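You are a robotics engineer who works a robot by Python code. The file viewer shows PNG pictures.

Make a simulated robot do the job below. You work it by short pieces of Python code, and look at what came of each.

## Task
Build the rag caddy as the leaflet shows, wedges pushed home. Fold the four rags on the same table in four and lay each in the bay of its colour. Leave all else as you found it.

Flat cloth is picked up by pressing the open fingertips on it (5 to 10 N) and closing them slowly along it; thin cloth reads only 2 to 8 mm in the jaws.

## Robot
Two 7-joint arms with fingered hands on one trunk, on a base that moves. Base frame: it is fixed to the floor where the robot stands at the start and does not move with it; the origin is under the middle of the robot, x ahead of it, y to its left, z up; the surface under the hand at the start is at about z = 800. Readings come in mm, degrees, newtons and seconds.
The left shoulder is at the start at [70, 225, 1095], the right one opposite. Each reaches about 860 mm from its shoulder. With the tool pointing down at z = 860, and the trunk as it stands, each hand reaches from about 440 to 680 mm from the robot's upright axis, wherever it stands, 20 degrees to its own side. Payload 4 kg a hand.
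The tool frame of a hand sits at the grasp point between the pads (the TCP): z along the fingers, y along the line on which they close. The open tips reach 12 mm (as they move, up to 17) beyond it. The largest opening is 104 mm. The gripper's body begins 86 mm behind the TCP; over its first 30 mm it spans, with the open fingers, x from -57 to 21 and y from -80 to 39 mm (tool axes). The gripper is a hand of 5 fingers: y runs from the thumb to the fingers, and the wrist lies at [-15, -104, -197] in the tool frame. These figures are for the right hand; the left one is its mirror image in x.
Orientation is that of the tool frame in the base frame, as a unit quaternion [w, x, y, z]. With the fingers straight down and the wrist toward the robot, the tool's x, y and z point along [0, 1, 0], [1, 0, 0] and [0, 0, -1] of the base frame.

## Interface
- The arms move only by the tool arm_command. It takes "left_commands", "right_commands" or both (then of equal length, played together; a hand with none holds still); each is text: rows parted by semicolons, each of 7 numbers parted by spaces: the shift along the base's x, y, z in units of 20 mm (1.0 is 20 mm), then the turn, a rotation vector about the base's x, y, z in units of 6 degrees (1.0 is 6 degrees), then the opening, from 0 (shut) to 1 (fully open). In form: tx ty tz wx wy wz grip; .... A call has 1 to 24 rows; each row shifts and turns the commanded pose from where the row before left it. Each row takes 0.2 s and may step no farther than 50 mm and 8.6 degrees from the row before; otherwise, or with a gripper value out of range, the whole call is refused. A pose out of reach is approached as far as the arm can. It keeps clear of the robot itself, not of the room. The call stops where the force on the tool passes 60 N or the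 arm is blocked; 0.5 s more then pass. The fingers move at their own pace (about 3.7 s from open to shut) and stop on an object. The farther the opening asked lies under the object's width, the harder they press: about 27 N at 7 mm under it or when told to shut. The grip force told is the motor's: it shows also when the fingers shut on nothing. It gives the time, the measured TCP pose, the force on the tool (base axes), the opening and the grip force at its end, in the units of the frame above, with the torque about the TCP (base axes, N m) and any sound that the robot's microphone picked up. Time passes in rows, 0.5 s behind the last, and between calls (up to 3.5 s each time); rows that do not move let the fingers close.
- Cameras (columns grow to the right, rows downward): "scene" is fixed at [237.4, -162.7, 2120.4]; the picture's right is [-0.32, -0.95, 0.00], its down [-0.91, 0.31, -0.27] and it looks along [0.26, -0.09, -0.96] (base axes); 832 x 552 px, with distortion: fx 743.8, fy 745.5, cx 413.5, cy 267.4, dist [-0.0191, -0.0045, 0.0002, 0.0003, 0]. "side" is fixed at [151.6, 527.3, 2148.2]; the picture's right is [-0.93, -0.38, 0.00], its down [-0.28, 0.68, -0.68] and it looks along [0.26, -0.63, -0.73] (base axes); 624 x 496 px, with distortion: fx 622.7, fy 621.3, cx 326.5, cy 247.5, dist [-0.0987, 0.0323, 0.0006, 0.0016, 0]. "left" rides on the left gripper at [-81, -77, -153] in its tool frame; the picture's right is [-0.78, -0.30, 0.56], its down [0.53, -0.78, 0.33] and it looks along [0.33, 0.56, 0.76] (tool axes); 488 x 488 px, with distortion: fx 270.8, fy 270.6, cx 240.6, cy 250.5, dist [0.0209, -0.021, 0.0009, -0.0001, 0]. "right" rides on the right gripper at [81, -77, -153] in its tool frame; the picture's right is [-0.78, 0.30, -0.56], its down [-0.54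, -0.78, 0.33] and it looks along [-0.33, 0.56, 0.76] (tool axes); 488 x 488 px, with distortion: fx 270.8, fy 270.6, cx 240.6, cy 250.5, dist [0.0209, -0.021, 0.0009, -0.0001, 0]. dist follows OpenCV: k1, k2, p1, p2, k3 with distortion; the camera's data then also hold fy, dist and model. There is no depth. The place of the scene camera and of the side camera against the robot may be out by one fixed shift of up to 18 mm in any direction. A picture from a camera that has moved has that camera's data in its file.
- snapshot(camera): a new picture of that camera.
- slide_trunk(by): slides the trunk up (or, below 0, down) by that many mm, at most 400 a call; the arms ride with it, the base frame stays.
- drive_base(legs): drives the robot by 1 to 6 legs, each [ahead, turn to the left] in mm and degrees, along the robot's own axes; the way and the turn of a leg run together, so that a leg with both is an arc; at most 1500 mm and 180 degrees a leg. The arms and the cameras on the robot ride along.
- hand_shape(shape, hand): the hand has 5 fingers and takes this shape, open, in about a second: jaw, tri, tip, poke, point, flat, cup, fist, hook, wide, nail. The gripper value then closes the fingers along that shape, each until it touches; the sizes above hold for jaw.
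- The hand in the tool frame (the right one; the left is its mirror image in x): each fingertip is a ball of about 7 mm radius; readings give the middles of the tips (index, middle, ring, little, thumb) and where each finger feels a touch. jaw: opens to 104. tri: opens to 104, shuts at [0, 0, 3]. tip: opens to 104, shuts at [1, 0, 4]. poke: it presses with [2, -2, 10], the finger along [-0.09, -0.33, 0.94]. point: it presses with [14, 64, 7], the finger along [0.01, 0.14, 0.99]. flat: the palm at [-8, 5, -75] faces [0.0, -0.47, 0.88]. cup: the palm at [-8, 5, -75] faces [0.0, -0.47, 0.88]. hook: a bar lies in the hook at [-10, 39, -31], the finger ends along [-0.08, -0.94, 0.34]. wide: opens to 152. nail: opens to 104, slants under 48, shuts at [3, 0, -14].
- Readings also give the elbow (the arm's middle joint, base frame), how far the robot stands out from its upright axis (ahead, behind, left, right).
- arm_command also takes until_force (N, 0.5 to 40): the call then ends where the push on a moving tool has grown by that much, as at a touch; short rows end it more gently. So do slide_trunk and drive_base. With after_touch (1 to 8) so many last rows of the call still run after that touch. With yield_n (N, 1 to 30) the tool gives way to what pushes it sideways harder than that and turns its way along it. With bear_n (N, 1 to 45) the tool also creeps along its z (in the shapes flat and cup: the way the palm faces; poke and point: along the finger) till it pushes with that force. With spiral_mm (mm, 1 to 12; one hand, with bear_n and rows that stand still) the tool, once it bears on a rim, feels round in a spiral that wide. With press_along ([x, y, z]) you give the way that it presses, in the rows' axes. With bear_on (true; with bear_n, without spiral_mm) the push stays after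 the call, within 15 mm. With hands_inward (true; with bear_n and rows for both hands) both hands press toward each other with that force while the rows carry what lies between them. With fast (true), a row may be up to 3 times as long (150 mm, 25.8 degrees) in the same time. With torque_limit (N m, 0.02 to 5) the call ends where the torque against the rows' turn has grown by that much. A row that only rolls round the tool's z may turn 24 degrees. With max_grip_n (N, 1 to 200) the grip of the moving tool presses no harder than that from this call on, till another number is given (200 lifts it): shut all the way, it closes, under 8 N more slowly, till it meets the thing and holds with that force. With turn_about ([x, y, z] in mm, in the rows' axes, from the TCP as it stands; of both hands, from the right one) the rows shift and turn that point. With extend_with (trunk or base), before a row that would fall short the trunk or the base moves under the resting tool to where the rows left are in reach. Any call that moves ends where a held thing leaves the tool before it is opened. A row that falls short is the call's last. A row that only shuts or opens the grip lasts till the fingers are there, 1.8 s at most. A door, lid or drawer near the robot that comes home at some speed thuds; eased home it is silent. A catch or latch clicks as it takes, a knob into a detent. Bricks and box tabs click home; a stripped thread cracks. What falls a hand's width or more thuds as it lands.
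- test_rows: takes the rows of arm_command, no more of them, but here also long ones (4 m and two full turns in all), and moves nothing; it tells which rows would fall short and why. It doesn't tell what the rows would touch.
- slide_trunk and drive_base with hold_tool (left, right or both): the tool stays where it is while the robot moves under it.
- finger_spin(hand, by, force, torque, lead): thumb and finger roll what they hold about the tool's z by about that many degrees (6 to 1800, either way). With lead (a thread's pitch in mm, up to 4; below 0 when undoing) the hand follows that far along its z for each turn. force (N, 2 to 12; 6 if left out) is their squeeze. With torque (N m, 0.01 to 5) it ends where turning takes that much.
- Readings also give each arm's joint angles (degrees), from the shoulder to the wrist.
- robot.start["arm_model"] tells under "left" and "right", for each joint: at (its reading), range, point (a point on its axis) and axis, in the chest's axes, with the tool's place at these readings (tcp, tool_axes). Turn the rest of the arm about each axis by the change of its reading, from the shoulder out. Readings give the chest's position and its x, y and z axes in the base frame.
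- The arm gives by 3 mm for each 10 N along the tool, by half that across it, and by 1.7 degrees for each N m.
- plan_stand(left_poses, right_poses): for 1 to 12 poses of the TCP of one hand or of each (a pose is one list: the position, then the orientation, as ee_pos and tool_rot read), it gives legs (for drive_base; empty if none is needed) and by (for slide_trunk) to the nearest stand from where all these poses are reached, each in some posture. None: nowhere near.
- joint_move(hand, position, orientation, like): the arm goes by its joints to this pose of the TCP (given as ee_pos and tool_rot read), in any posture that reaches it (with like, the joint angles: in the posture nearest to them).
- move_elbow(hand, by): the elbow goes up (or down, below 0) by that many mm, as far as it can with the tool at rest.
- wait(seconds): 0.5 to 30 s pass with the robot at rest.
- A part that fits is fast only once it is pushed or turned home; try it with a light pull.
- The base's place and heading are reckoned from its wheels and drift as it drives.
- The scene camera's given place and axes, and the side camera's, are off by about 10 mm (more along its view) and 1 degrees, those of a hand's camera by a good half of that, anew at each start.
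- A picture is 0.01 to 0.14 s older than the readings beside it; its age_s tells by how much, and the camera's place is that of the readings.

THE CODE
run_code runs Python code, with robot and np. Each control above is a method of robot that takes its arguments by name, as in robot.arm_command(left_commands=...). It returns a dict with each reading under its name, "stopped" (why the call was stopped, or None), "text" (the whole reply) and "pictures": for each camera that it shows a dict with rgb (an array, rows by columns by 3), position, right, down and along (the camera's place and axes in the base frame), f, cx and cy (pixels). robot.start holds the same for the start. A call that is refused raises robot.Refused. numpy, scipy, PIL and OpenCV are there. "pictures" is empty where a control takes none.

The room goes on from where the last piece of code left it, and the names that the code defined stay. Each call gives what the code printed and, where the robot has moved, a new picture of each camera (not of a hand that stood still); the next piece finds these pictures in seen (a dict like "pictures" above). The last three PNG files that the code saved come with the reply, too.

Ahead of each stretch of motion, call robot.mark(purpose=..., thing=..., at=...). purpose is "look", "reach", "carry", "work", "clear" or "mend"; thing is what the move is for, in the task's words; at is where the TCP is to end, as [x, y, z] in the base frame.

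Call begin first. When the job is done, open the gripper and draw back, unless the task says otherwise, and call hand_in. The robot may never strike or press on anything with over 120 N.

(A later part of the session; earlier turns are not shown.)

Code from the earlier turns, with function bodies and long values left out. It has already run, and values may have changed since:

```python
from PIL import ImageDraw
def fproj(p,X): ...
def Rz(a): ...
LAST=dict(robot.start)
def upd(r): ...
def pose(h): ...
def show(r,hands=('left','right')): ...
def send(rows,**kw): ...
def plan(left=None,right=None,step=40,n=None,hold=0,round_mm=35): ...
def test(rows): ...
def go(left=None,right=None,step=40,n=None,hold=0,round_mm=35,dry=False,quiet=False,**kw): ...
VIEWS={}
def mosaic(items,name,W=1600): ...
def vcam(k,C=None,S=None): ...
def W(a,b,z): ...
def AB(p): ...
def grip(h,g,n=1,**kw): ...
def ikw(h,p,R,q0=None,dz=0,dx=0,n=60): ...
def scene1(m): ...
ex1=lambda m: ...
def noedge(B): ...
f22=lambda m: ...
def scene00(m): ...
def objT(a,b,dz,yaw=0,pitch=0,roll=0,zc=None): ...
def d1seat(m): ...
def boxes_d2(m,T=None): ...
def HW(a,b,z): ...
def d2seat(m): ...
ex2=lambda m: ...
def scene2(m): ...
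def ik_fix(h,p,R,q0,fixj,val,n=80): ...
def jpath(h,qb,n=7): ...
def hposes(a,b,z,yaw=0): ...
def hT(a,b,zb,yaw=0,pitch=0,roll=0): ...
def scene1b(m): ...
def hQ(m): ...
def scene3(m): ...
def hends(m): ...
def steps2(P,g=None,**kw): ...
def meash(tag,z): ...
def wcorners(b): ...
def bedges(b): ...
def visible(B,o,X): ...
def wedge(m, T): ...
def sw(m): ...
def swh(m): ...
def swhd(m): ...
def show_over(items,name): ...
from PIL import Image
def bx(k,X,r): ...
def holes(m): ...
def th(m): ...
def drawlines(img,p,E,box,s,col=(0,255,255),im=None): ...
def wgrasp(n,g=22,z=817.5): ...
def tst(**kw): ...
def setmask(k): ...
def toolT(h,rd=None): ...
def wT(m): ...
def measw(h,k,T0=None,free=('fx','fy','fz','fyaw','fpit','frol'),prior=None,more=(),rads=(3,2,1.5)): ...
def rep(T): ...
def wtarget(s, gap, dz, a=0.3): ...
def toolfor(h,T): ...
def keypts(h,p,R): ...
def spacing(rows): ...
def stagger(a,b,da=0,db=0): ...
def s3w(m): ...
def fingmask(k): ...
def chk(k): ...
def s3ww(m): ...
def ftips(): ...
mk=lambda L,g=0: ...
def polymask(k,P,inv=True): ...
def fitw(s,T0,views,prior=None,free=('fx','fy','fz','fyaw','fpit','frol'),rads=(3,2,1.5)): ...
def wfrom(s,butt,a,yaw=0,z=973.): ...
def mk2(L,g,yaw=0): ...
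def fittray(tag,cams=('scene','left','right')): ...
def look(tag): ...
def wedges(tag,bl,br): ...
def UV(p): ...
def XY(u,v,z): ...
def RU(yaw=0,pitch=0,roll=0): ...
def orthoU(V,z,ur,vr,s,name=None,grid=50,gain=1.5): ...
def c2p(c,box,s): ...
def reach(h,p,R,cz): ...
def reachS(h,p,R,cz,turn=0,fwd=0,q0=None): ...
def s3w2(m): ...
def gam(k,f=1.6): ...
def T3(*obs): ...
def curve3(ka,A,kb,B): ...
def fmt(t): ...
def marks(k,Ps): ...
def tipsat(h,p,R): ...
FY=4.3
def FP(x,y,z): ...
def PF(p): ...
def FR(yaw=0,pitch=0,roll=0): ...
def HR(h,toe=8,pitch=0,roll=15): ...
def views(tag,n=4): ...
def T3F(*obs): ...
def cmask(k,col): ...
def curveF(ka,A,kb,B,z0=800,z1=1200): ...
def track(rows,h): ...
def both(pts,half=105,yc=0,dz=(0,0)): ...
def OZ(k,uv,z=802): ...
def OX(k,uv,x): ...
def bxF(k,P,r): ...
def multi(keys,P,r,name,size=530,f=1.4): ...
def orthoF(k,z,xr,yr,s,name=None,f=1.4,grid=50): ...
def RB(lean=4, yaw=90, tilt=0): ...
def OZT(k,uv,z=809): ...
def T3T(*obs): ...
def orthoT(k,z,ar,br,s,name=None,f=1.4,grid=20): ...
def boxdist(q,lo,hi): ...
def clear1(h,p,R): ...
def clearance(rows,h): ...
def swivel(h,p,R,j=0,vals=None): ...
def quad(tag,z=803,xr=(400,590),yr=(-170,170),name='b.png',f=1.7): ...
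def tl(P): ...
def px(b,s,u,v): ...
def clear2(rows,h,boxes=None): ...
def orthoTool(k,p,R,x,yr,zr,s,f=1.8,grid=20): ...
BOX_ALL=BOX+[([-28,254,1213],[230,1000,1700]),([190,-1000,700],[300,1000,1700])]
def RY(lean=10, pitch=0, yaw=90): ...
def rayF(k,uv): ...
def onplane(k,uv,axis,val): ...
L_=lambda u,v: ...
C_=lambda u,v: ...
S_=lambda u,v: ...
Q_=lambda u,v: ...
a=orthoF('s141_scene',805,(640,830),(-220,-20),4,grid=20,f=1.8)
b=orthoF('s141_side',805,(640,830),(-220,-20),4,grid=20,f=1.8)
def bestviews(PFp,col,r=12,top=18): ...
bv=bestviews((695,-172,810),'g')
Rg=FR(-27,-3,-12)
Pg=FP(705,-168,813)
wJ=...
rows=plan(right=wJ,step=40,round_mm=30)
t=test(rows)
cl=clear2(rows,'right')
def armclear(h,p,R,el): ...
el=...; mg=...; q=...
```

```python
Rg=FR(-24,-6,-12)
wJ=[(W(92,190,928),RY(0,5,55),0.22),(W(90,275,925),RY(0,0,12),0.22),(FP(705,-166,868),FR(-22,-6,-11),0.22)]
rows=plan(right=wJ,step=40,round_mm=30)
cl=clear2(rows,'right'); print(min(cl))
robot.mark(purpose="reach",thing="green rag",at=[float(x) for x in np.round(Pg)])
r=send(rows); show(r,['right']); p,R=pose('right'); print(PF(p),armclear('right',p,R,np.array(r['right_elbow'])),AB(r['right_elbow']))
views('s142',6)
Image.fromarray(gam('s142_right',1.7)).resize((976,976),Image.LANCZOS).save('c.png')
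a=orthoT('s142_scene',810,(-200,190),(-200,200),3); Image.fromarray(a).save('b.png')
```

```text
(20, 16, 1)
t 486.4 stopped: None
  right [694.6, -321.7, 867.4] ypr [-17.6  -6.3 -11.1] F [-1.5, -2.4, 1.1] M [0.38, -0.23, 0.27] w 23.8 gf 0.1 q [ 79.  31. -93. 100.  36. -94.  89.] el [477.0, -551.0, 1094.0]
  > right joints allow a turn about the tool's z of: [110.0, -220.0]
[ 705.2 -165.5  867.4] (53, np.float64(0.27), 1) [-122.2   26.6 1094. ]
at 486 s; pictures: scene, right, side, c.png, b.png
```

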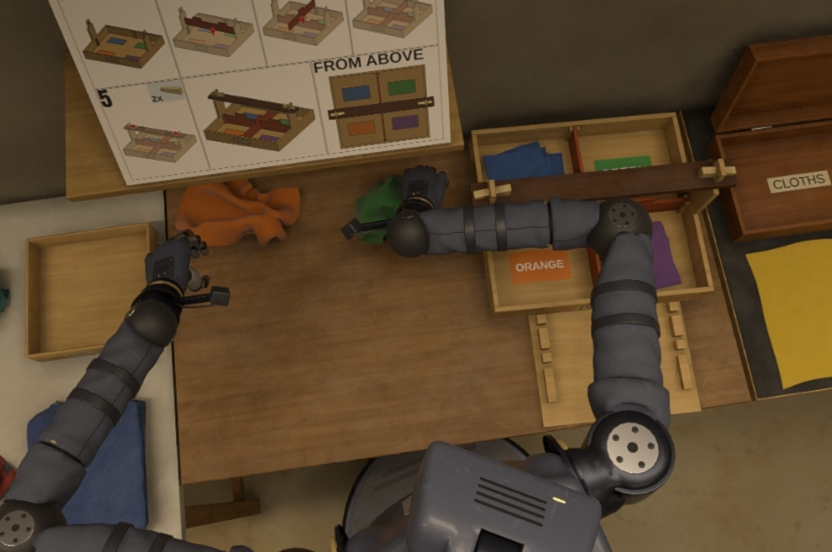

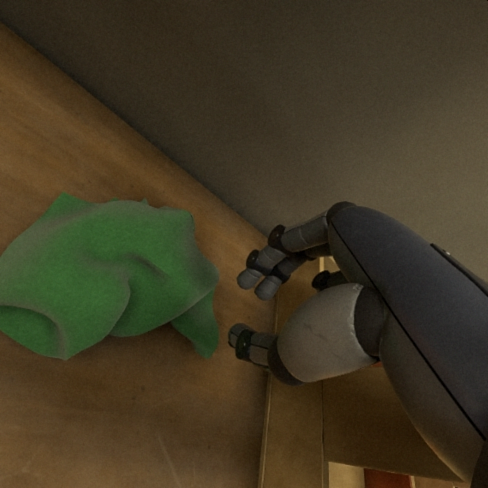

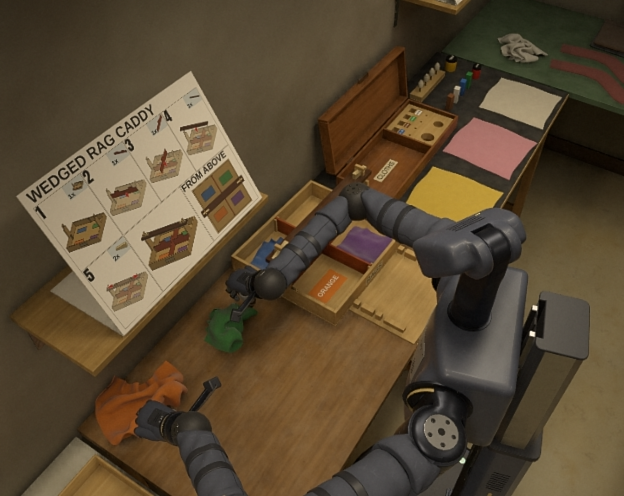

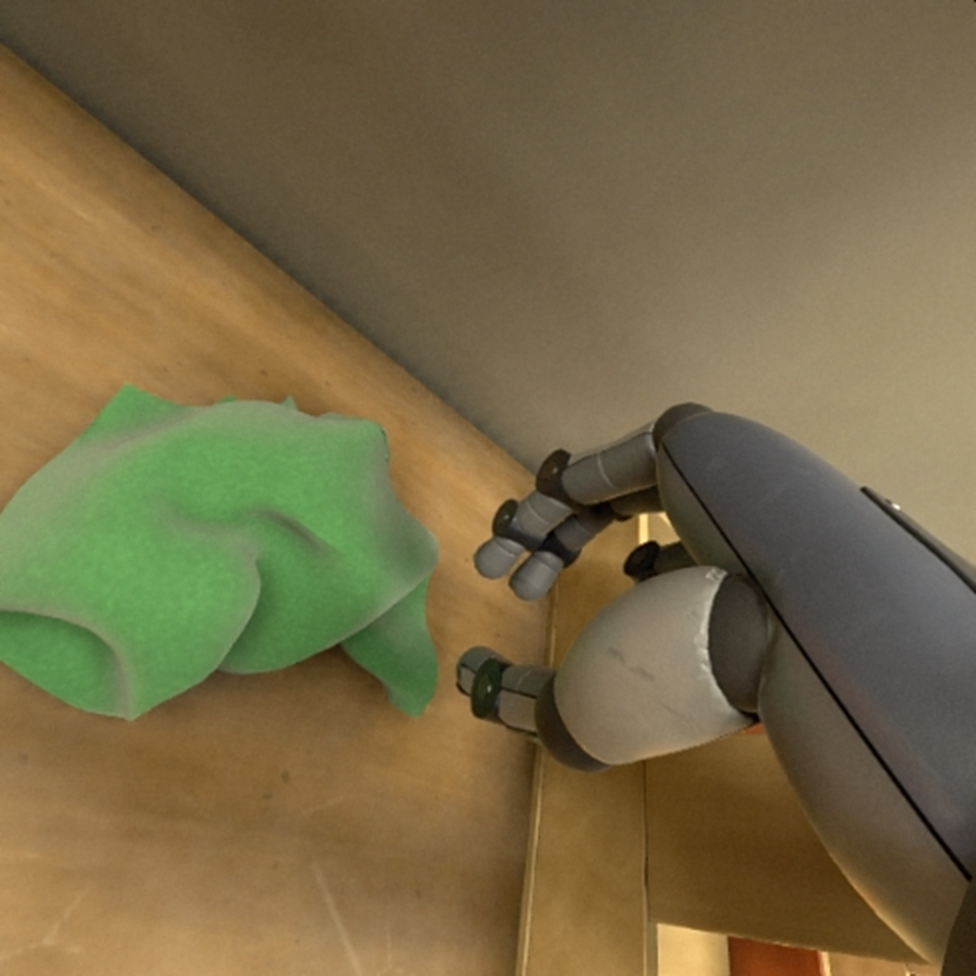

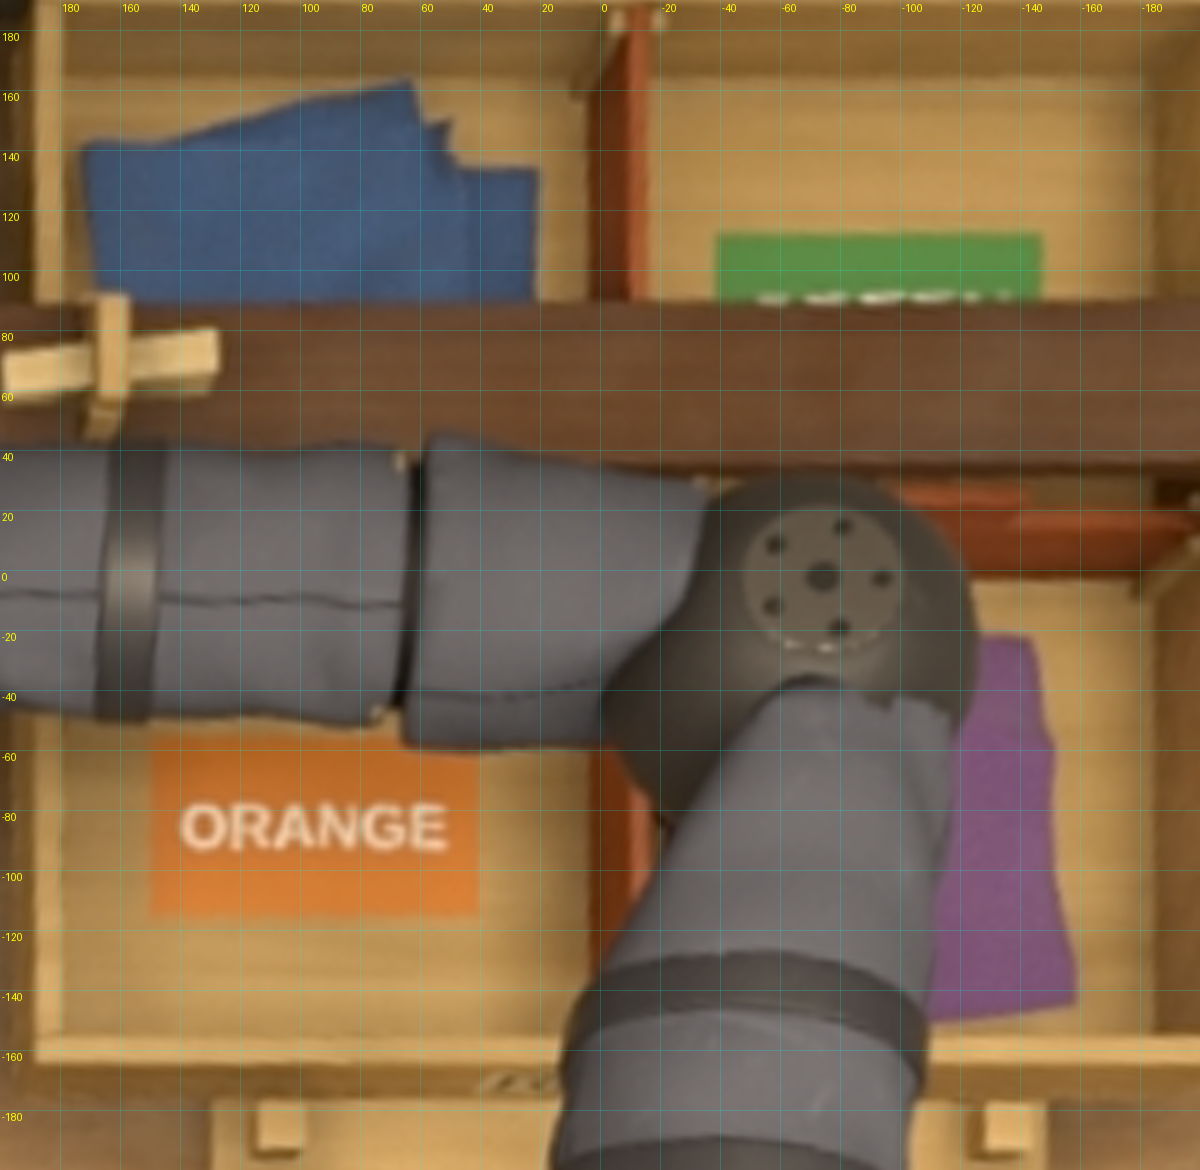

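```python
print(T3F(('s142_right',(208.5,358)),L_(430,268),C_(884,308)))
Rg=FR(-24,-6,-12); Pg=FP(705,-168,813)
tips=np.array(LAST['right_fingertips'])[[0,1,4]]
T=[PF(Pg+Rg@t) for t in tips]; print(T)
im=orthoF('s142_right',806,(660,780),(-220,-100),7,grid=10,f=1.9); I=Image.fromarray(im); d=ImageDraw.Draw(I)
for t in T:
    u=(-100-t[1])*7; v=(780-t[0])*7; d.ellipse([u-49,v-49,u+49,v+49],outline=(255,0,0))
I.save('a.png')
```

```text
(array([ 676.6, -179.9,  805.9]), [0.3, 1.0, 1.1])
[array([ 725.1, -168.5,  808.7]), array([ 718.9, -184.4,  812.9]), array([ 687.3, -161.2,  808.6])]
at 486 s; pictures: a.png
```

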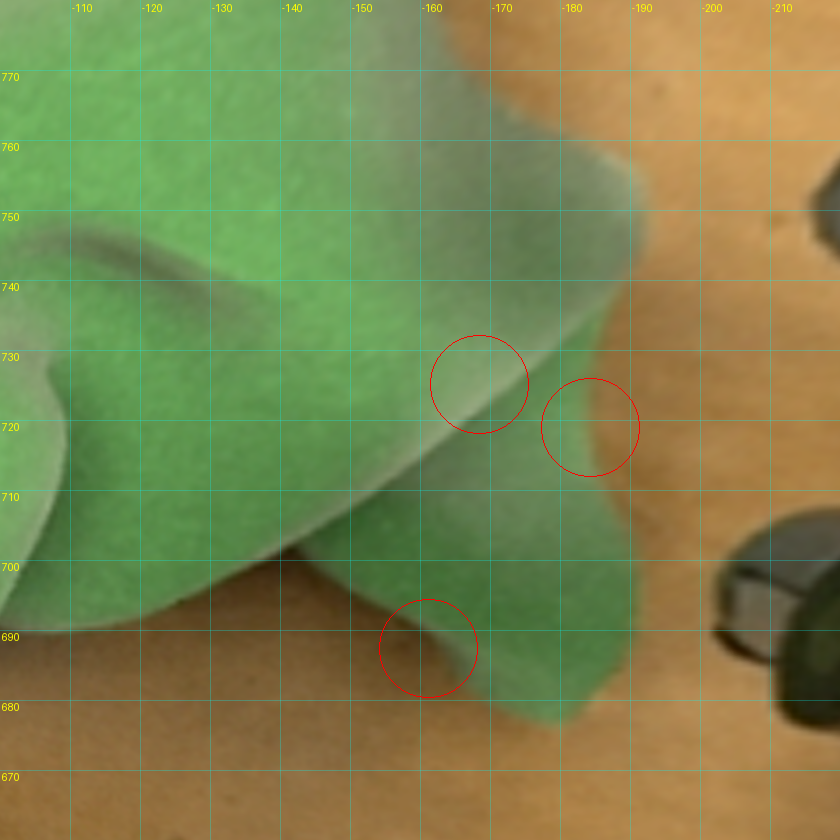

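```python
Pg=FP(699,-168,813)
r=go(right=[(FP(696,-168,840),Rg,0.22),(Pg,Rg,0.22)],step=16,round_mm=10)
r=grip('right',0,2)
views('s143',5)
Image.fromarray(gam('s143_right',1.8)[150:450,100:400]).resize((900,900),Image.LANCZOS).save('c.png')
```

```text
t 487.8 stopped: None
  right [688.6, -325.2, 814.8] ypr [-19.5  -5.9 -12.2] F [-3.6, -0.6, 2.4] M [0.1, -0.32, 0.29] w 23.8 gf 0.1 q [ 75.  29. -97.  96.  33. -92.  93.] el [475.0, -542.0, 1071.0]
  > right_touch: [-, -, -, -, [3.5, -23.0, 12.5]]
  > right joints allow a turn about the tool's z of: [110.0, -190.0]
t 490.1 stopped: None
  right [688.7, -325.2, 815.0] ypr [-19.4  -6.  -12.3] F [-4.4, -1.1, 2.3] M [-0.02, -0.58, 0.28] w 0.0 gf 27.0 q [ 75.  29. -97.  96.  33. -92.  93.] el [475.0, -542.0, 1071.0]
  > left_mean force: [-1.27, -1.28, 0.69]
  > right_mean force: [-3.63, -0.63, 2.22]
  > right joints allow a turn about the tool's z of: [110.0, -190.0]
  tips [[9.6, 2.8, 4.5], [-7.5, 5.5, 6.2], [-24.2, -7.2, -61.8], [-35.3, -7.5, -66.2], [0.1, -9.0, 4.8]]
at 490 s; pictures: scene, right, side, c.png
```

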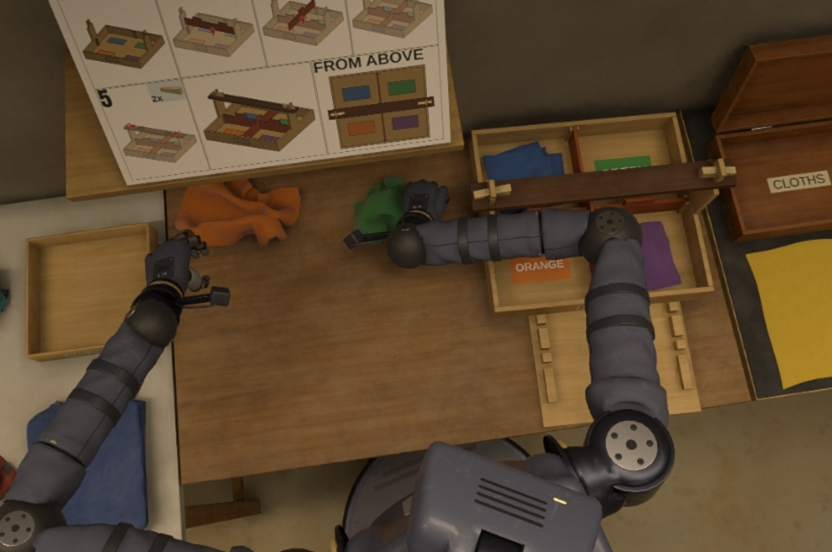

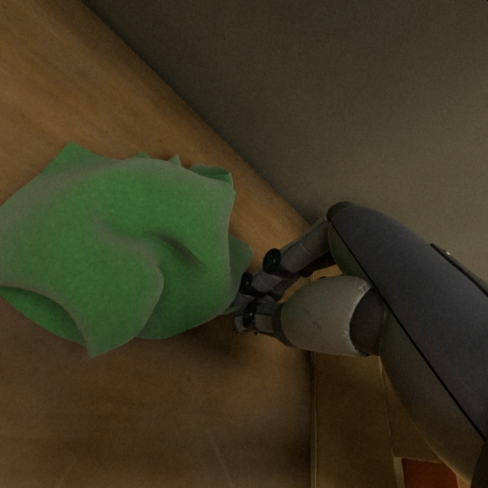

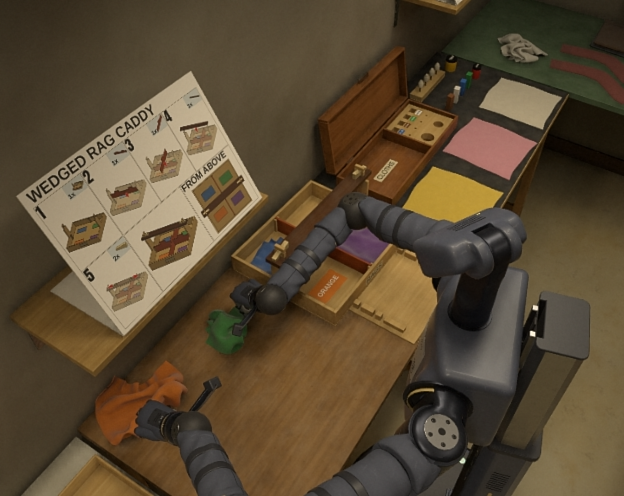

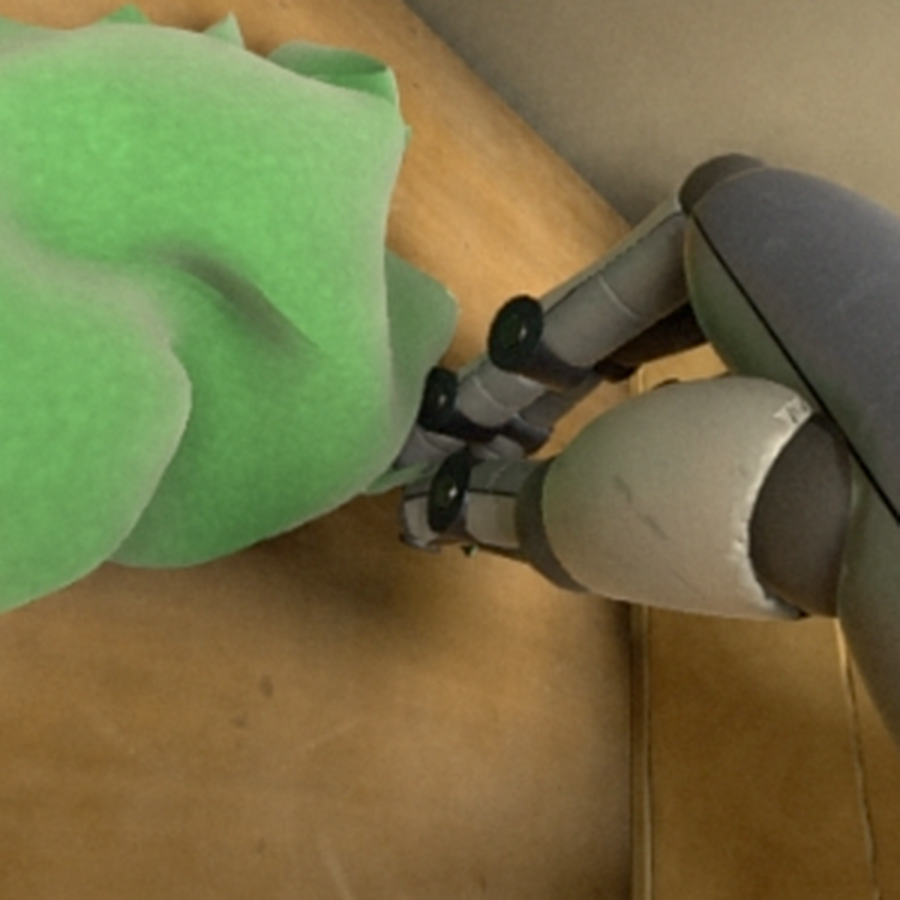

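```python
wK=[(FP(692,-155,865),FR(-20,-6,-10),0),(FP(668,-60,1000),HR('right',4,-4,5),0)]
rows=plan(right=wK,step=36,round_mm=30)
cl=clear2(rows,'right'); t=test(rows); print(min(cl),t[:40],spacing({'right':rows['right']}))
robot.mark(purpose="carry",thing="green rag",at=[float(x) for x in np.round(FP(555,-60,1150))])
r=send(rows); show(r,['right'])
r=upd(robot.drive_base(legs=[[-115,0]])); print(r['text'].split('robot x')[1][:60]); print(PF(pose('right')[0]),PF(pose('left')[0]))
rows=plan(right=[(FP(556,-55,1155),HR('right',8,0,15),0)],step=36); print(test(rows)[:40])
r=send(rows); show(r)
views('s144',2); views('s144',6)
multi(['s144_right','s144_left','s144_side','s144_scene'],(556,-50,980),220,'a.png',size=800,f=1.7)
```

```text
(36, 15, 0) every row is in reach
right fingertips a [252, 234, 218, 208, 204, 207, 213, 217]
t 492.1 stopped: None
  right [649.4, -219.1, 998.4] ypr [ 8.3 -3.6  5.1] F [-1.9, -1.6, -2.4] M [0.32, -0.29, -0.08] w 0.0 gf 12.1 q [ 87.  34. -80. 112.  53. -82.  75.] el [474.0, -568.0, 1141.0]
  > right joints allow a turn about the tool's z of: [120.0, -210.0]
, y, heading: [-24.5, -210.7, 4.4]
stands out: [670.0, 270.0
[553.6 -59.9 998.1] [608.1 235.8 914.6]
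every row is in reach
right fingertips a
t 496.2 stopped: None
  left [567.0, 71.2, 915.1] ypr [-3.8 -8.5 -9.8] F [-1.0, -0.1, -0.4] M [0.04, -0.2, 0.13] w 30.2 gf 0.1 q [ 106.   56. -122.  104.   59.  -32.   63.] el [202.0, 299.0, 1194.0]
  right [536.6, -222.7, 1155.6] ypr [12.4 -0.1 15.1] F [-0.9, -3.1, -2.7] M [0.54, -0.21, 0.0] w 0.0 gf 12.0 q [ 98.  33. -66.  99.  76. -86.  62.] el [358.0, -571.0, 1200.0]
  > right joints allow a turn about the tool's z of: [120.0, -130.0]
s144_right (24, 176, 365, 516) 2.35
s144_left (-1691, 981, -1239, 1433) 1.77
s144_side (186, 227, 376, 417) 4.21
s144_scene (255, 144, 529, 418) 2.92
at 501 s; pictures: scene, right, left, side, a.png
```

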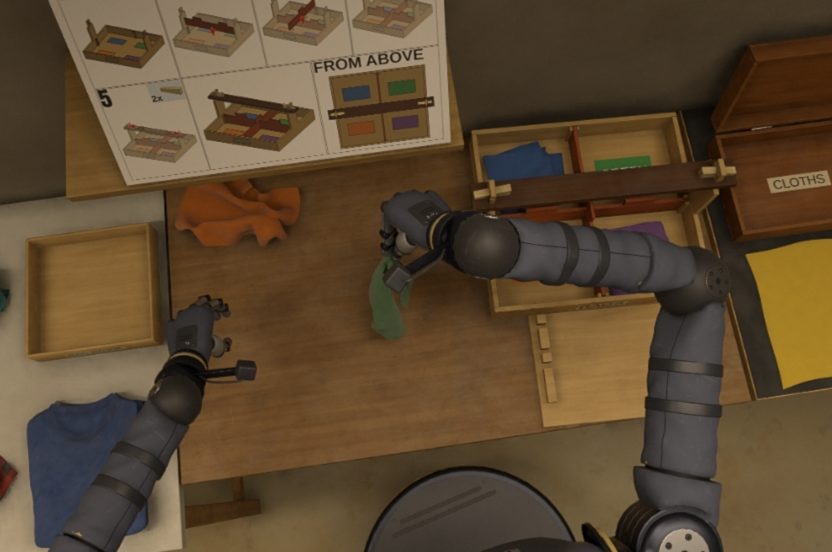

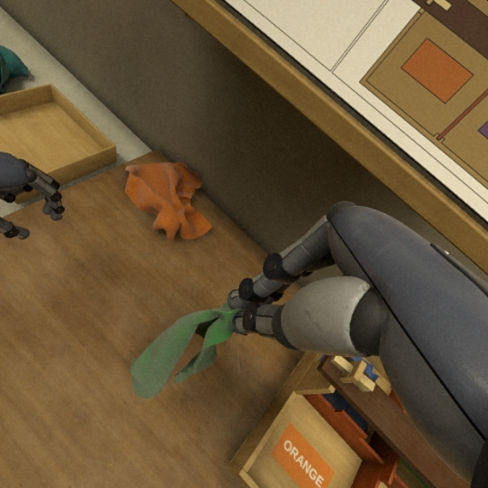

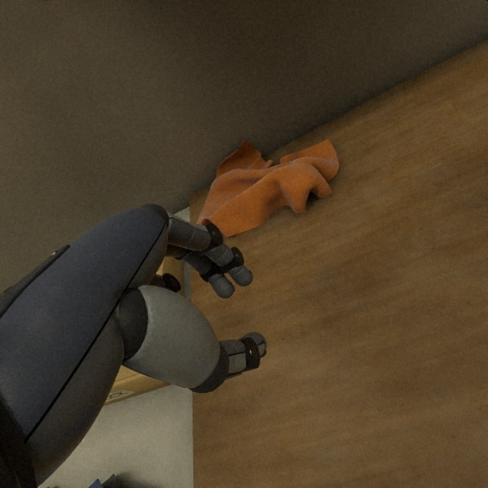

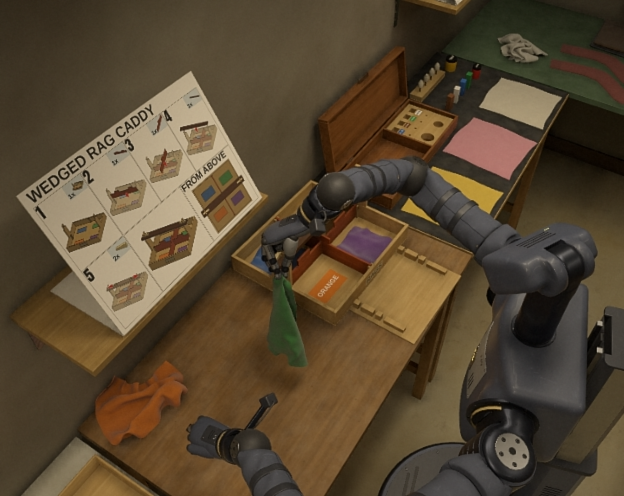

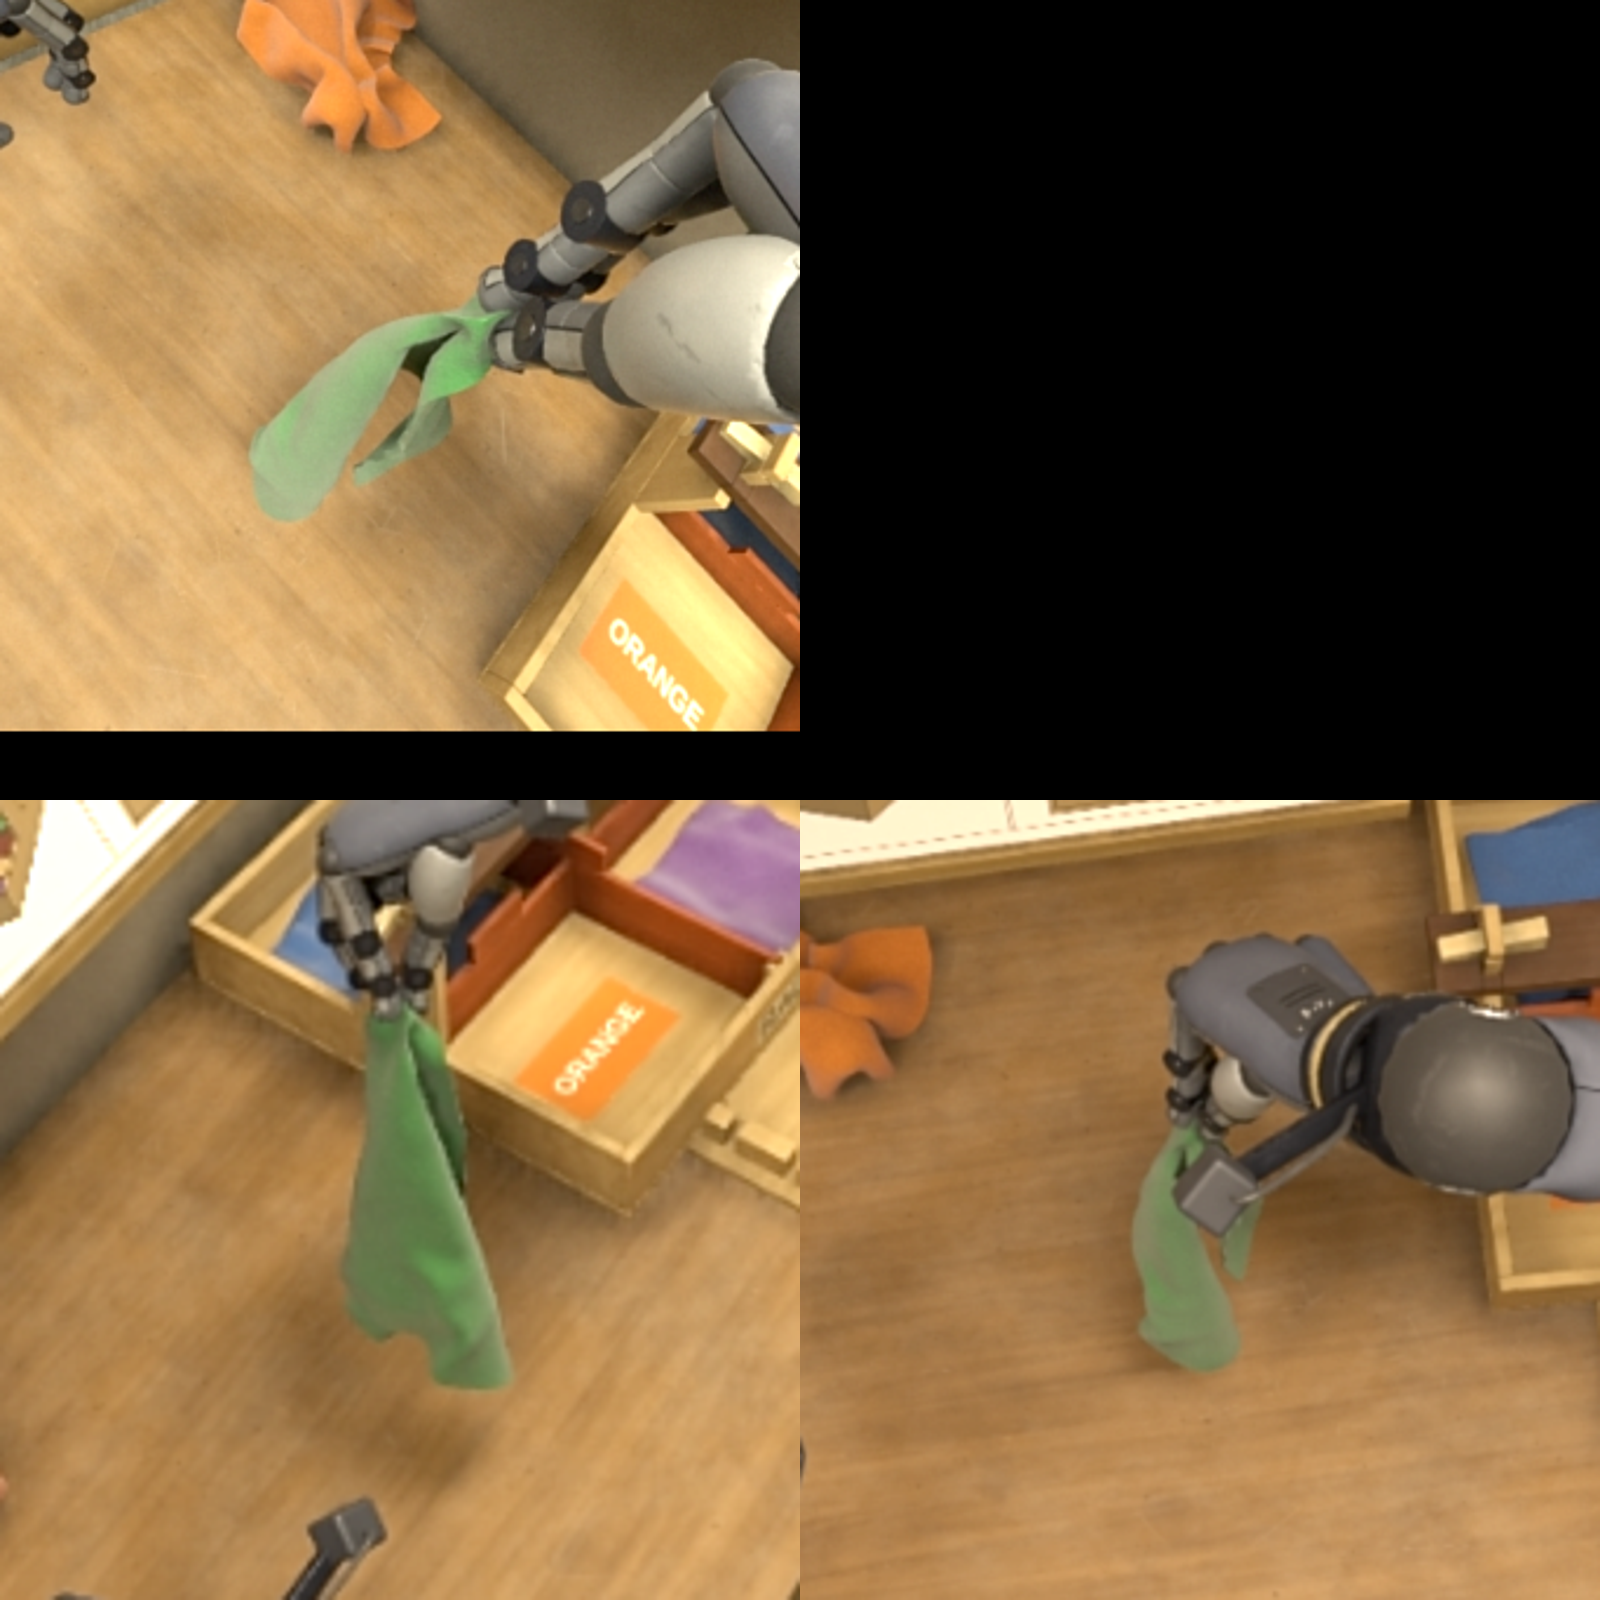

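```python
views('s144',10)
mosaic([(gam('s144_right',1.8),(120,290,260,410),5.7),(gam('s144_side',1.8),(250,270,330,375),7),(gam('s144_scene',1.8),(350,245,430,345),7)],'a.png')
```

```text
at 501 s; pictures: a.png
```

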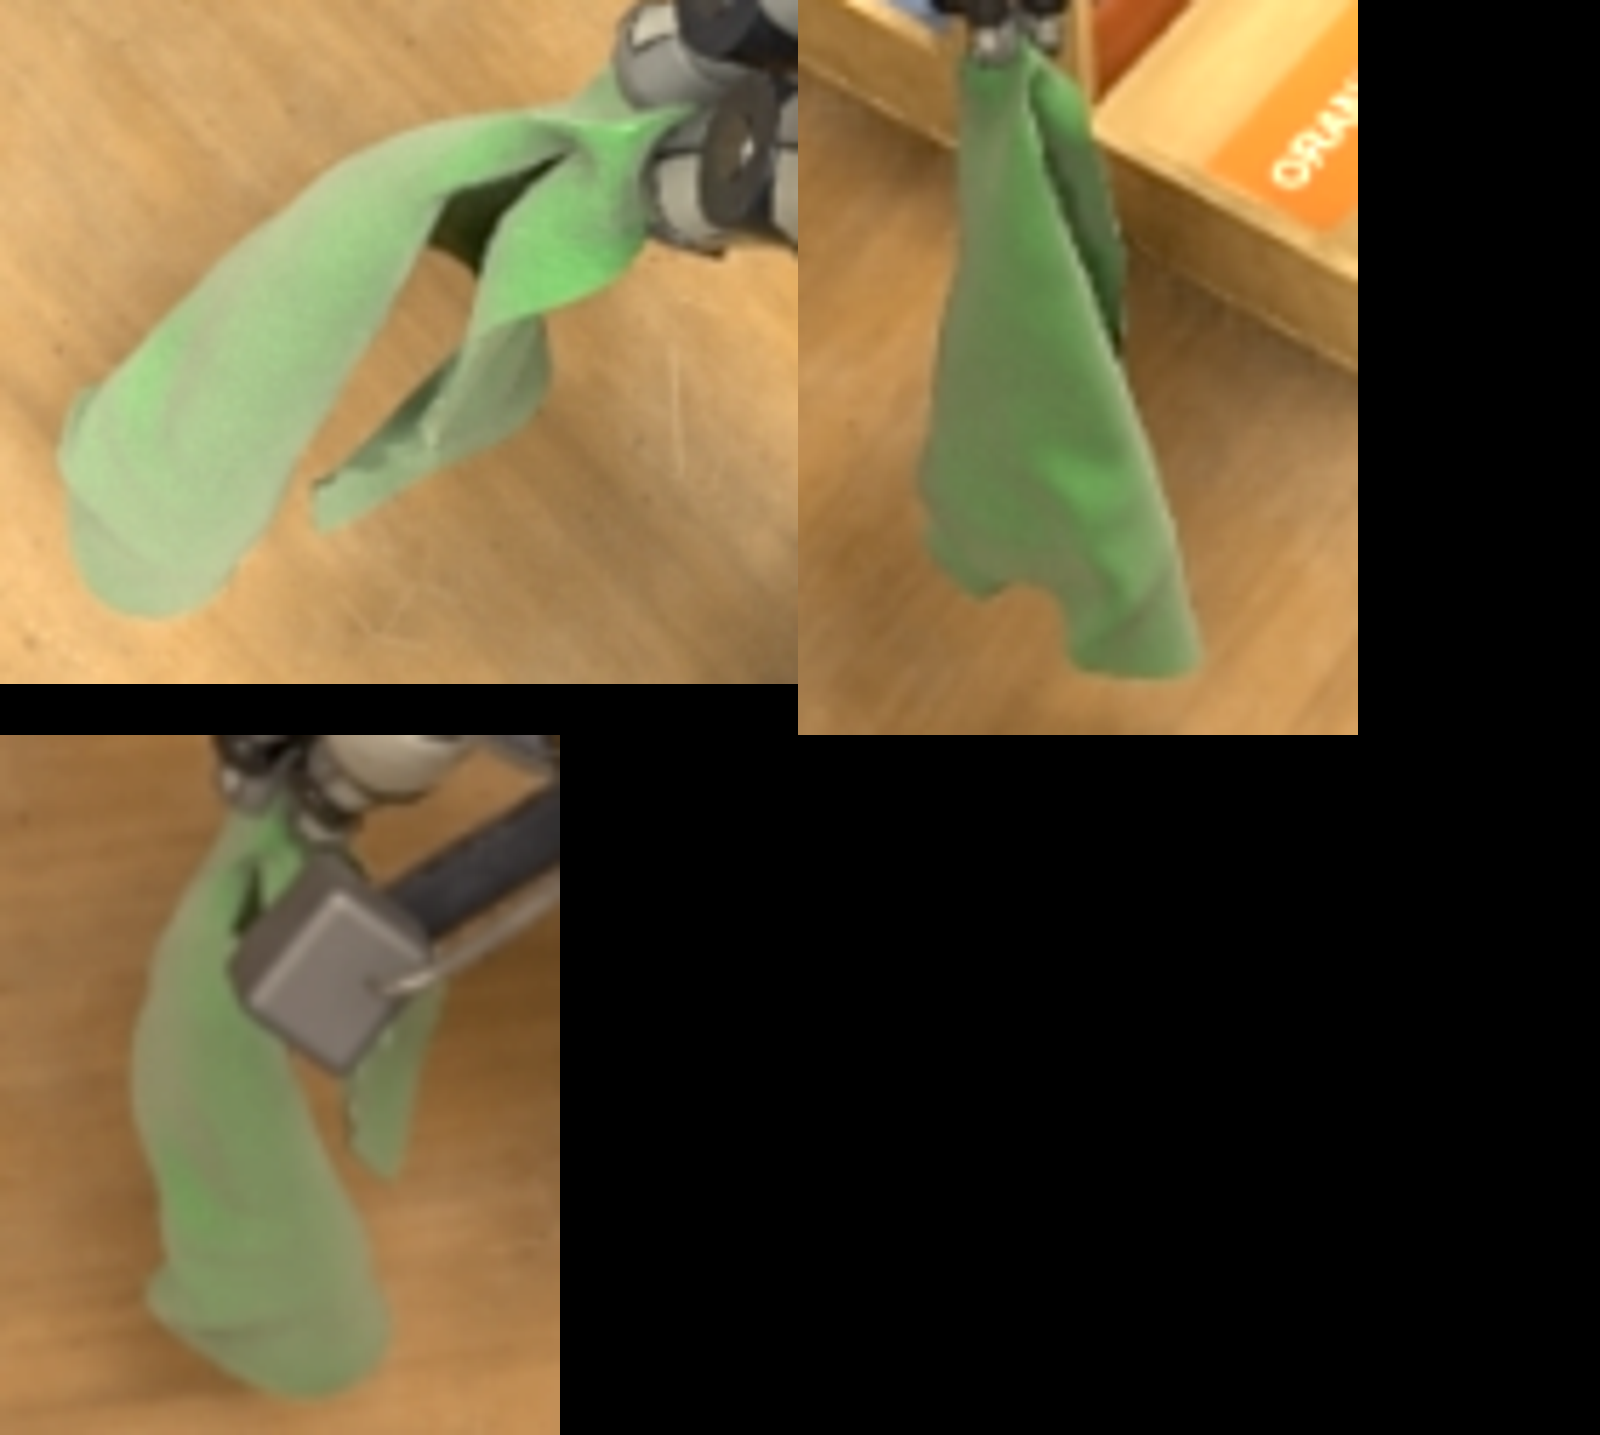

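```python
R_=lambda u,v:('s144_right',px((120,290),5.7,u,v)); S_=lambda u,v:('s144_side',px((250,270),7,u-798,v)); C_=lambda u,v:('s144_scene',px((350,245),7,u,v-735))
print('flap tip',T3F(R_(327,532),C_(392,1178)))
print('flap tip2',T3F(R_(312,487),C_(350,1140)))
print('round end',T3F(R_(165,615),S_(1190,672),C_(330,1392)))
print('left pt',T3F(R_(60,455),S_(1070,660),C_(148,1298)))
print('left pt b',T3F(R_(75,395),S_(985,598)))
print('pinch',PF(pose('right')[0]))
```

```text
flap tip (array([518.2, -56.1, 934.2]), [0.3, 0.3])
flap tip2 (array([517.3, -45.4, 990.6]), [0.9, 0.9])
round end (array([492.6, -32.6, 852.9]), [5.5, 0.9, 5.7])
left pt (array([515.4,   6.2, 909.3]), [8.9, 5.7, 3.2])
left pt b (array([531.3,  10. , 940.9]), [16.2, 16.2])
pinch [ 555.   -55.  1155.6]
at 501 s; pictures: none, as the robot has not moved
```

```python
wr=[(FP(556,-60,1175),FR(-67,0,10),0)]
wl=[(FP(535,110,925),FR(8,0,-62),0.26)]
rows=plan(left=wl,right=wr,step=40)
t=test(rows); print(len(rows['left']),t[:200],spacing(rows),min(clear2(rows,'right')))
```

```text
12 every row is in reach
left fingertips at the last pose, as now bent (base frame): [[528.0, -63.0, 931.0], [526.0, -55.0, 915.0], [484.0, -3.0, 929.0], [481.0, 8.0, 921.0], [482.0, -68.0, 923.0]]
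right [272, 272, 273, 274, 276, 279, 282, 285, 289, 292, 296, 298] (43, 14, 11)
at 501 s; pictures: scene, side
```

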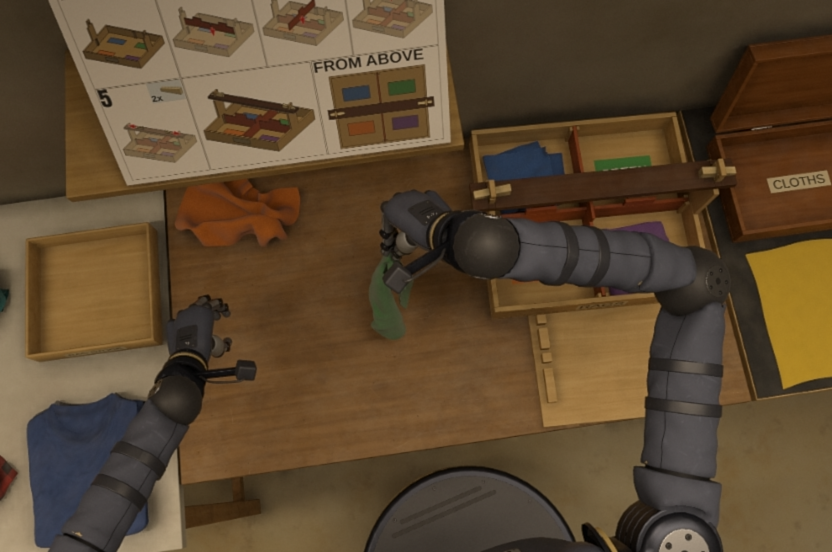

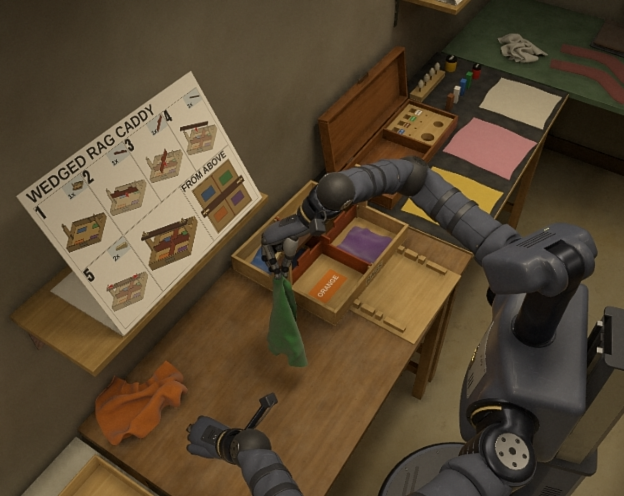

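```python
robot.mark(purpose="reach",thing="green rag",at=[float(x) for x in np.round(FP(552,-25,950))])
r=send(rows); show(r)
views('s145',2); views('s145',8)
multi(['s145_right','s145_left','s145_side','s145_scene'],(556,-40,970),170,'a.png',size=800,f=1.7)
```

```text
t 503.7 stopped: None
  left [503.6, -59.9, 925.1] ypr [ 12.4  -0.1 -62.2] F [-3.9, 0.5, 0.1] M [-0.05, 0.23, 0.45] w 28.4 gf 0.1 q [ 60.  63. -82. 116.  23. -17. 122.] el [154.0, 316.0, 1068.0]
  right [537.7, -228.1, 1175.4] ypr [-62.8  -0.1  10.1] F [-1.1, -2.1, -1.2] M [0.22, -0.15, 0.13] w 0.0 gf 12.5 q [ 128.   10. -104.   80.   93. -109.  130.] el [328.0, -444.0, 1348.0]
  > left joints allow a turn about the tool's z of: [360.0, -170.0]
  > right joints allow a turn about the tool's z of: [60.0, -220.0]
s145_right (43, 236, 291, 483) 3.23
s145_left (245, 103, 583, 440) 2.37
s145_side (206, 255, 353, 401) 5.44
s145_scene (282, 179, 492, 390) 3.81
at 505 s; pictures: scene, right, left, side, a.png
```

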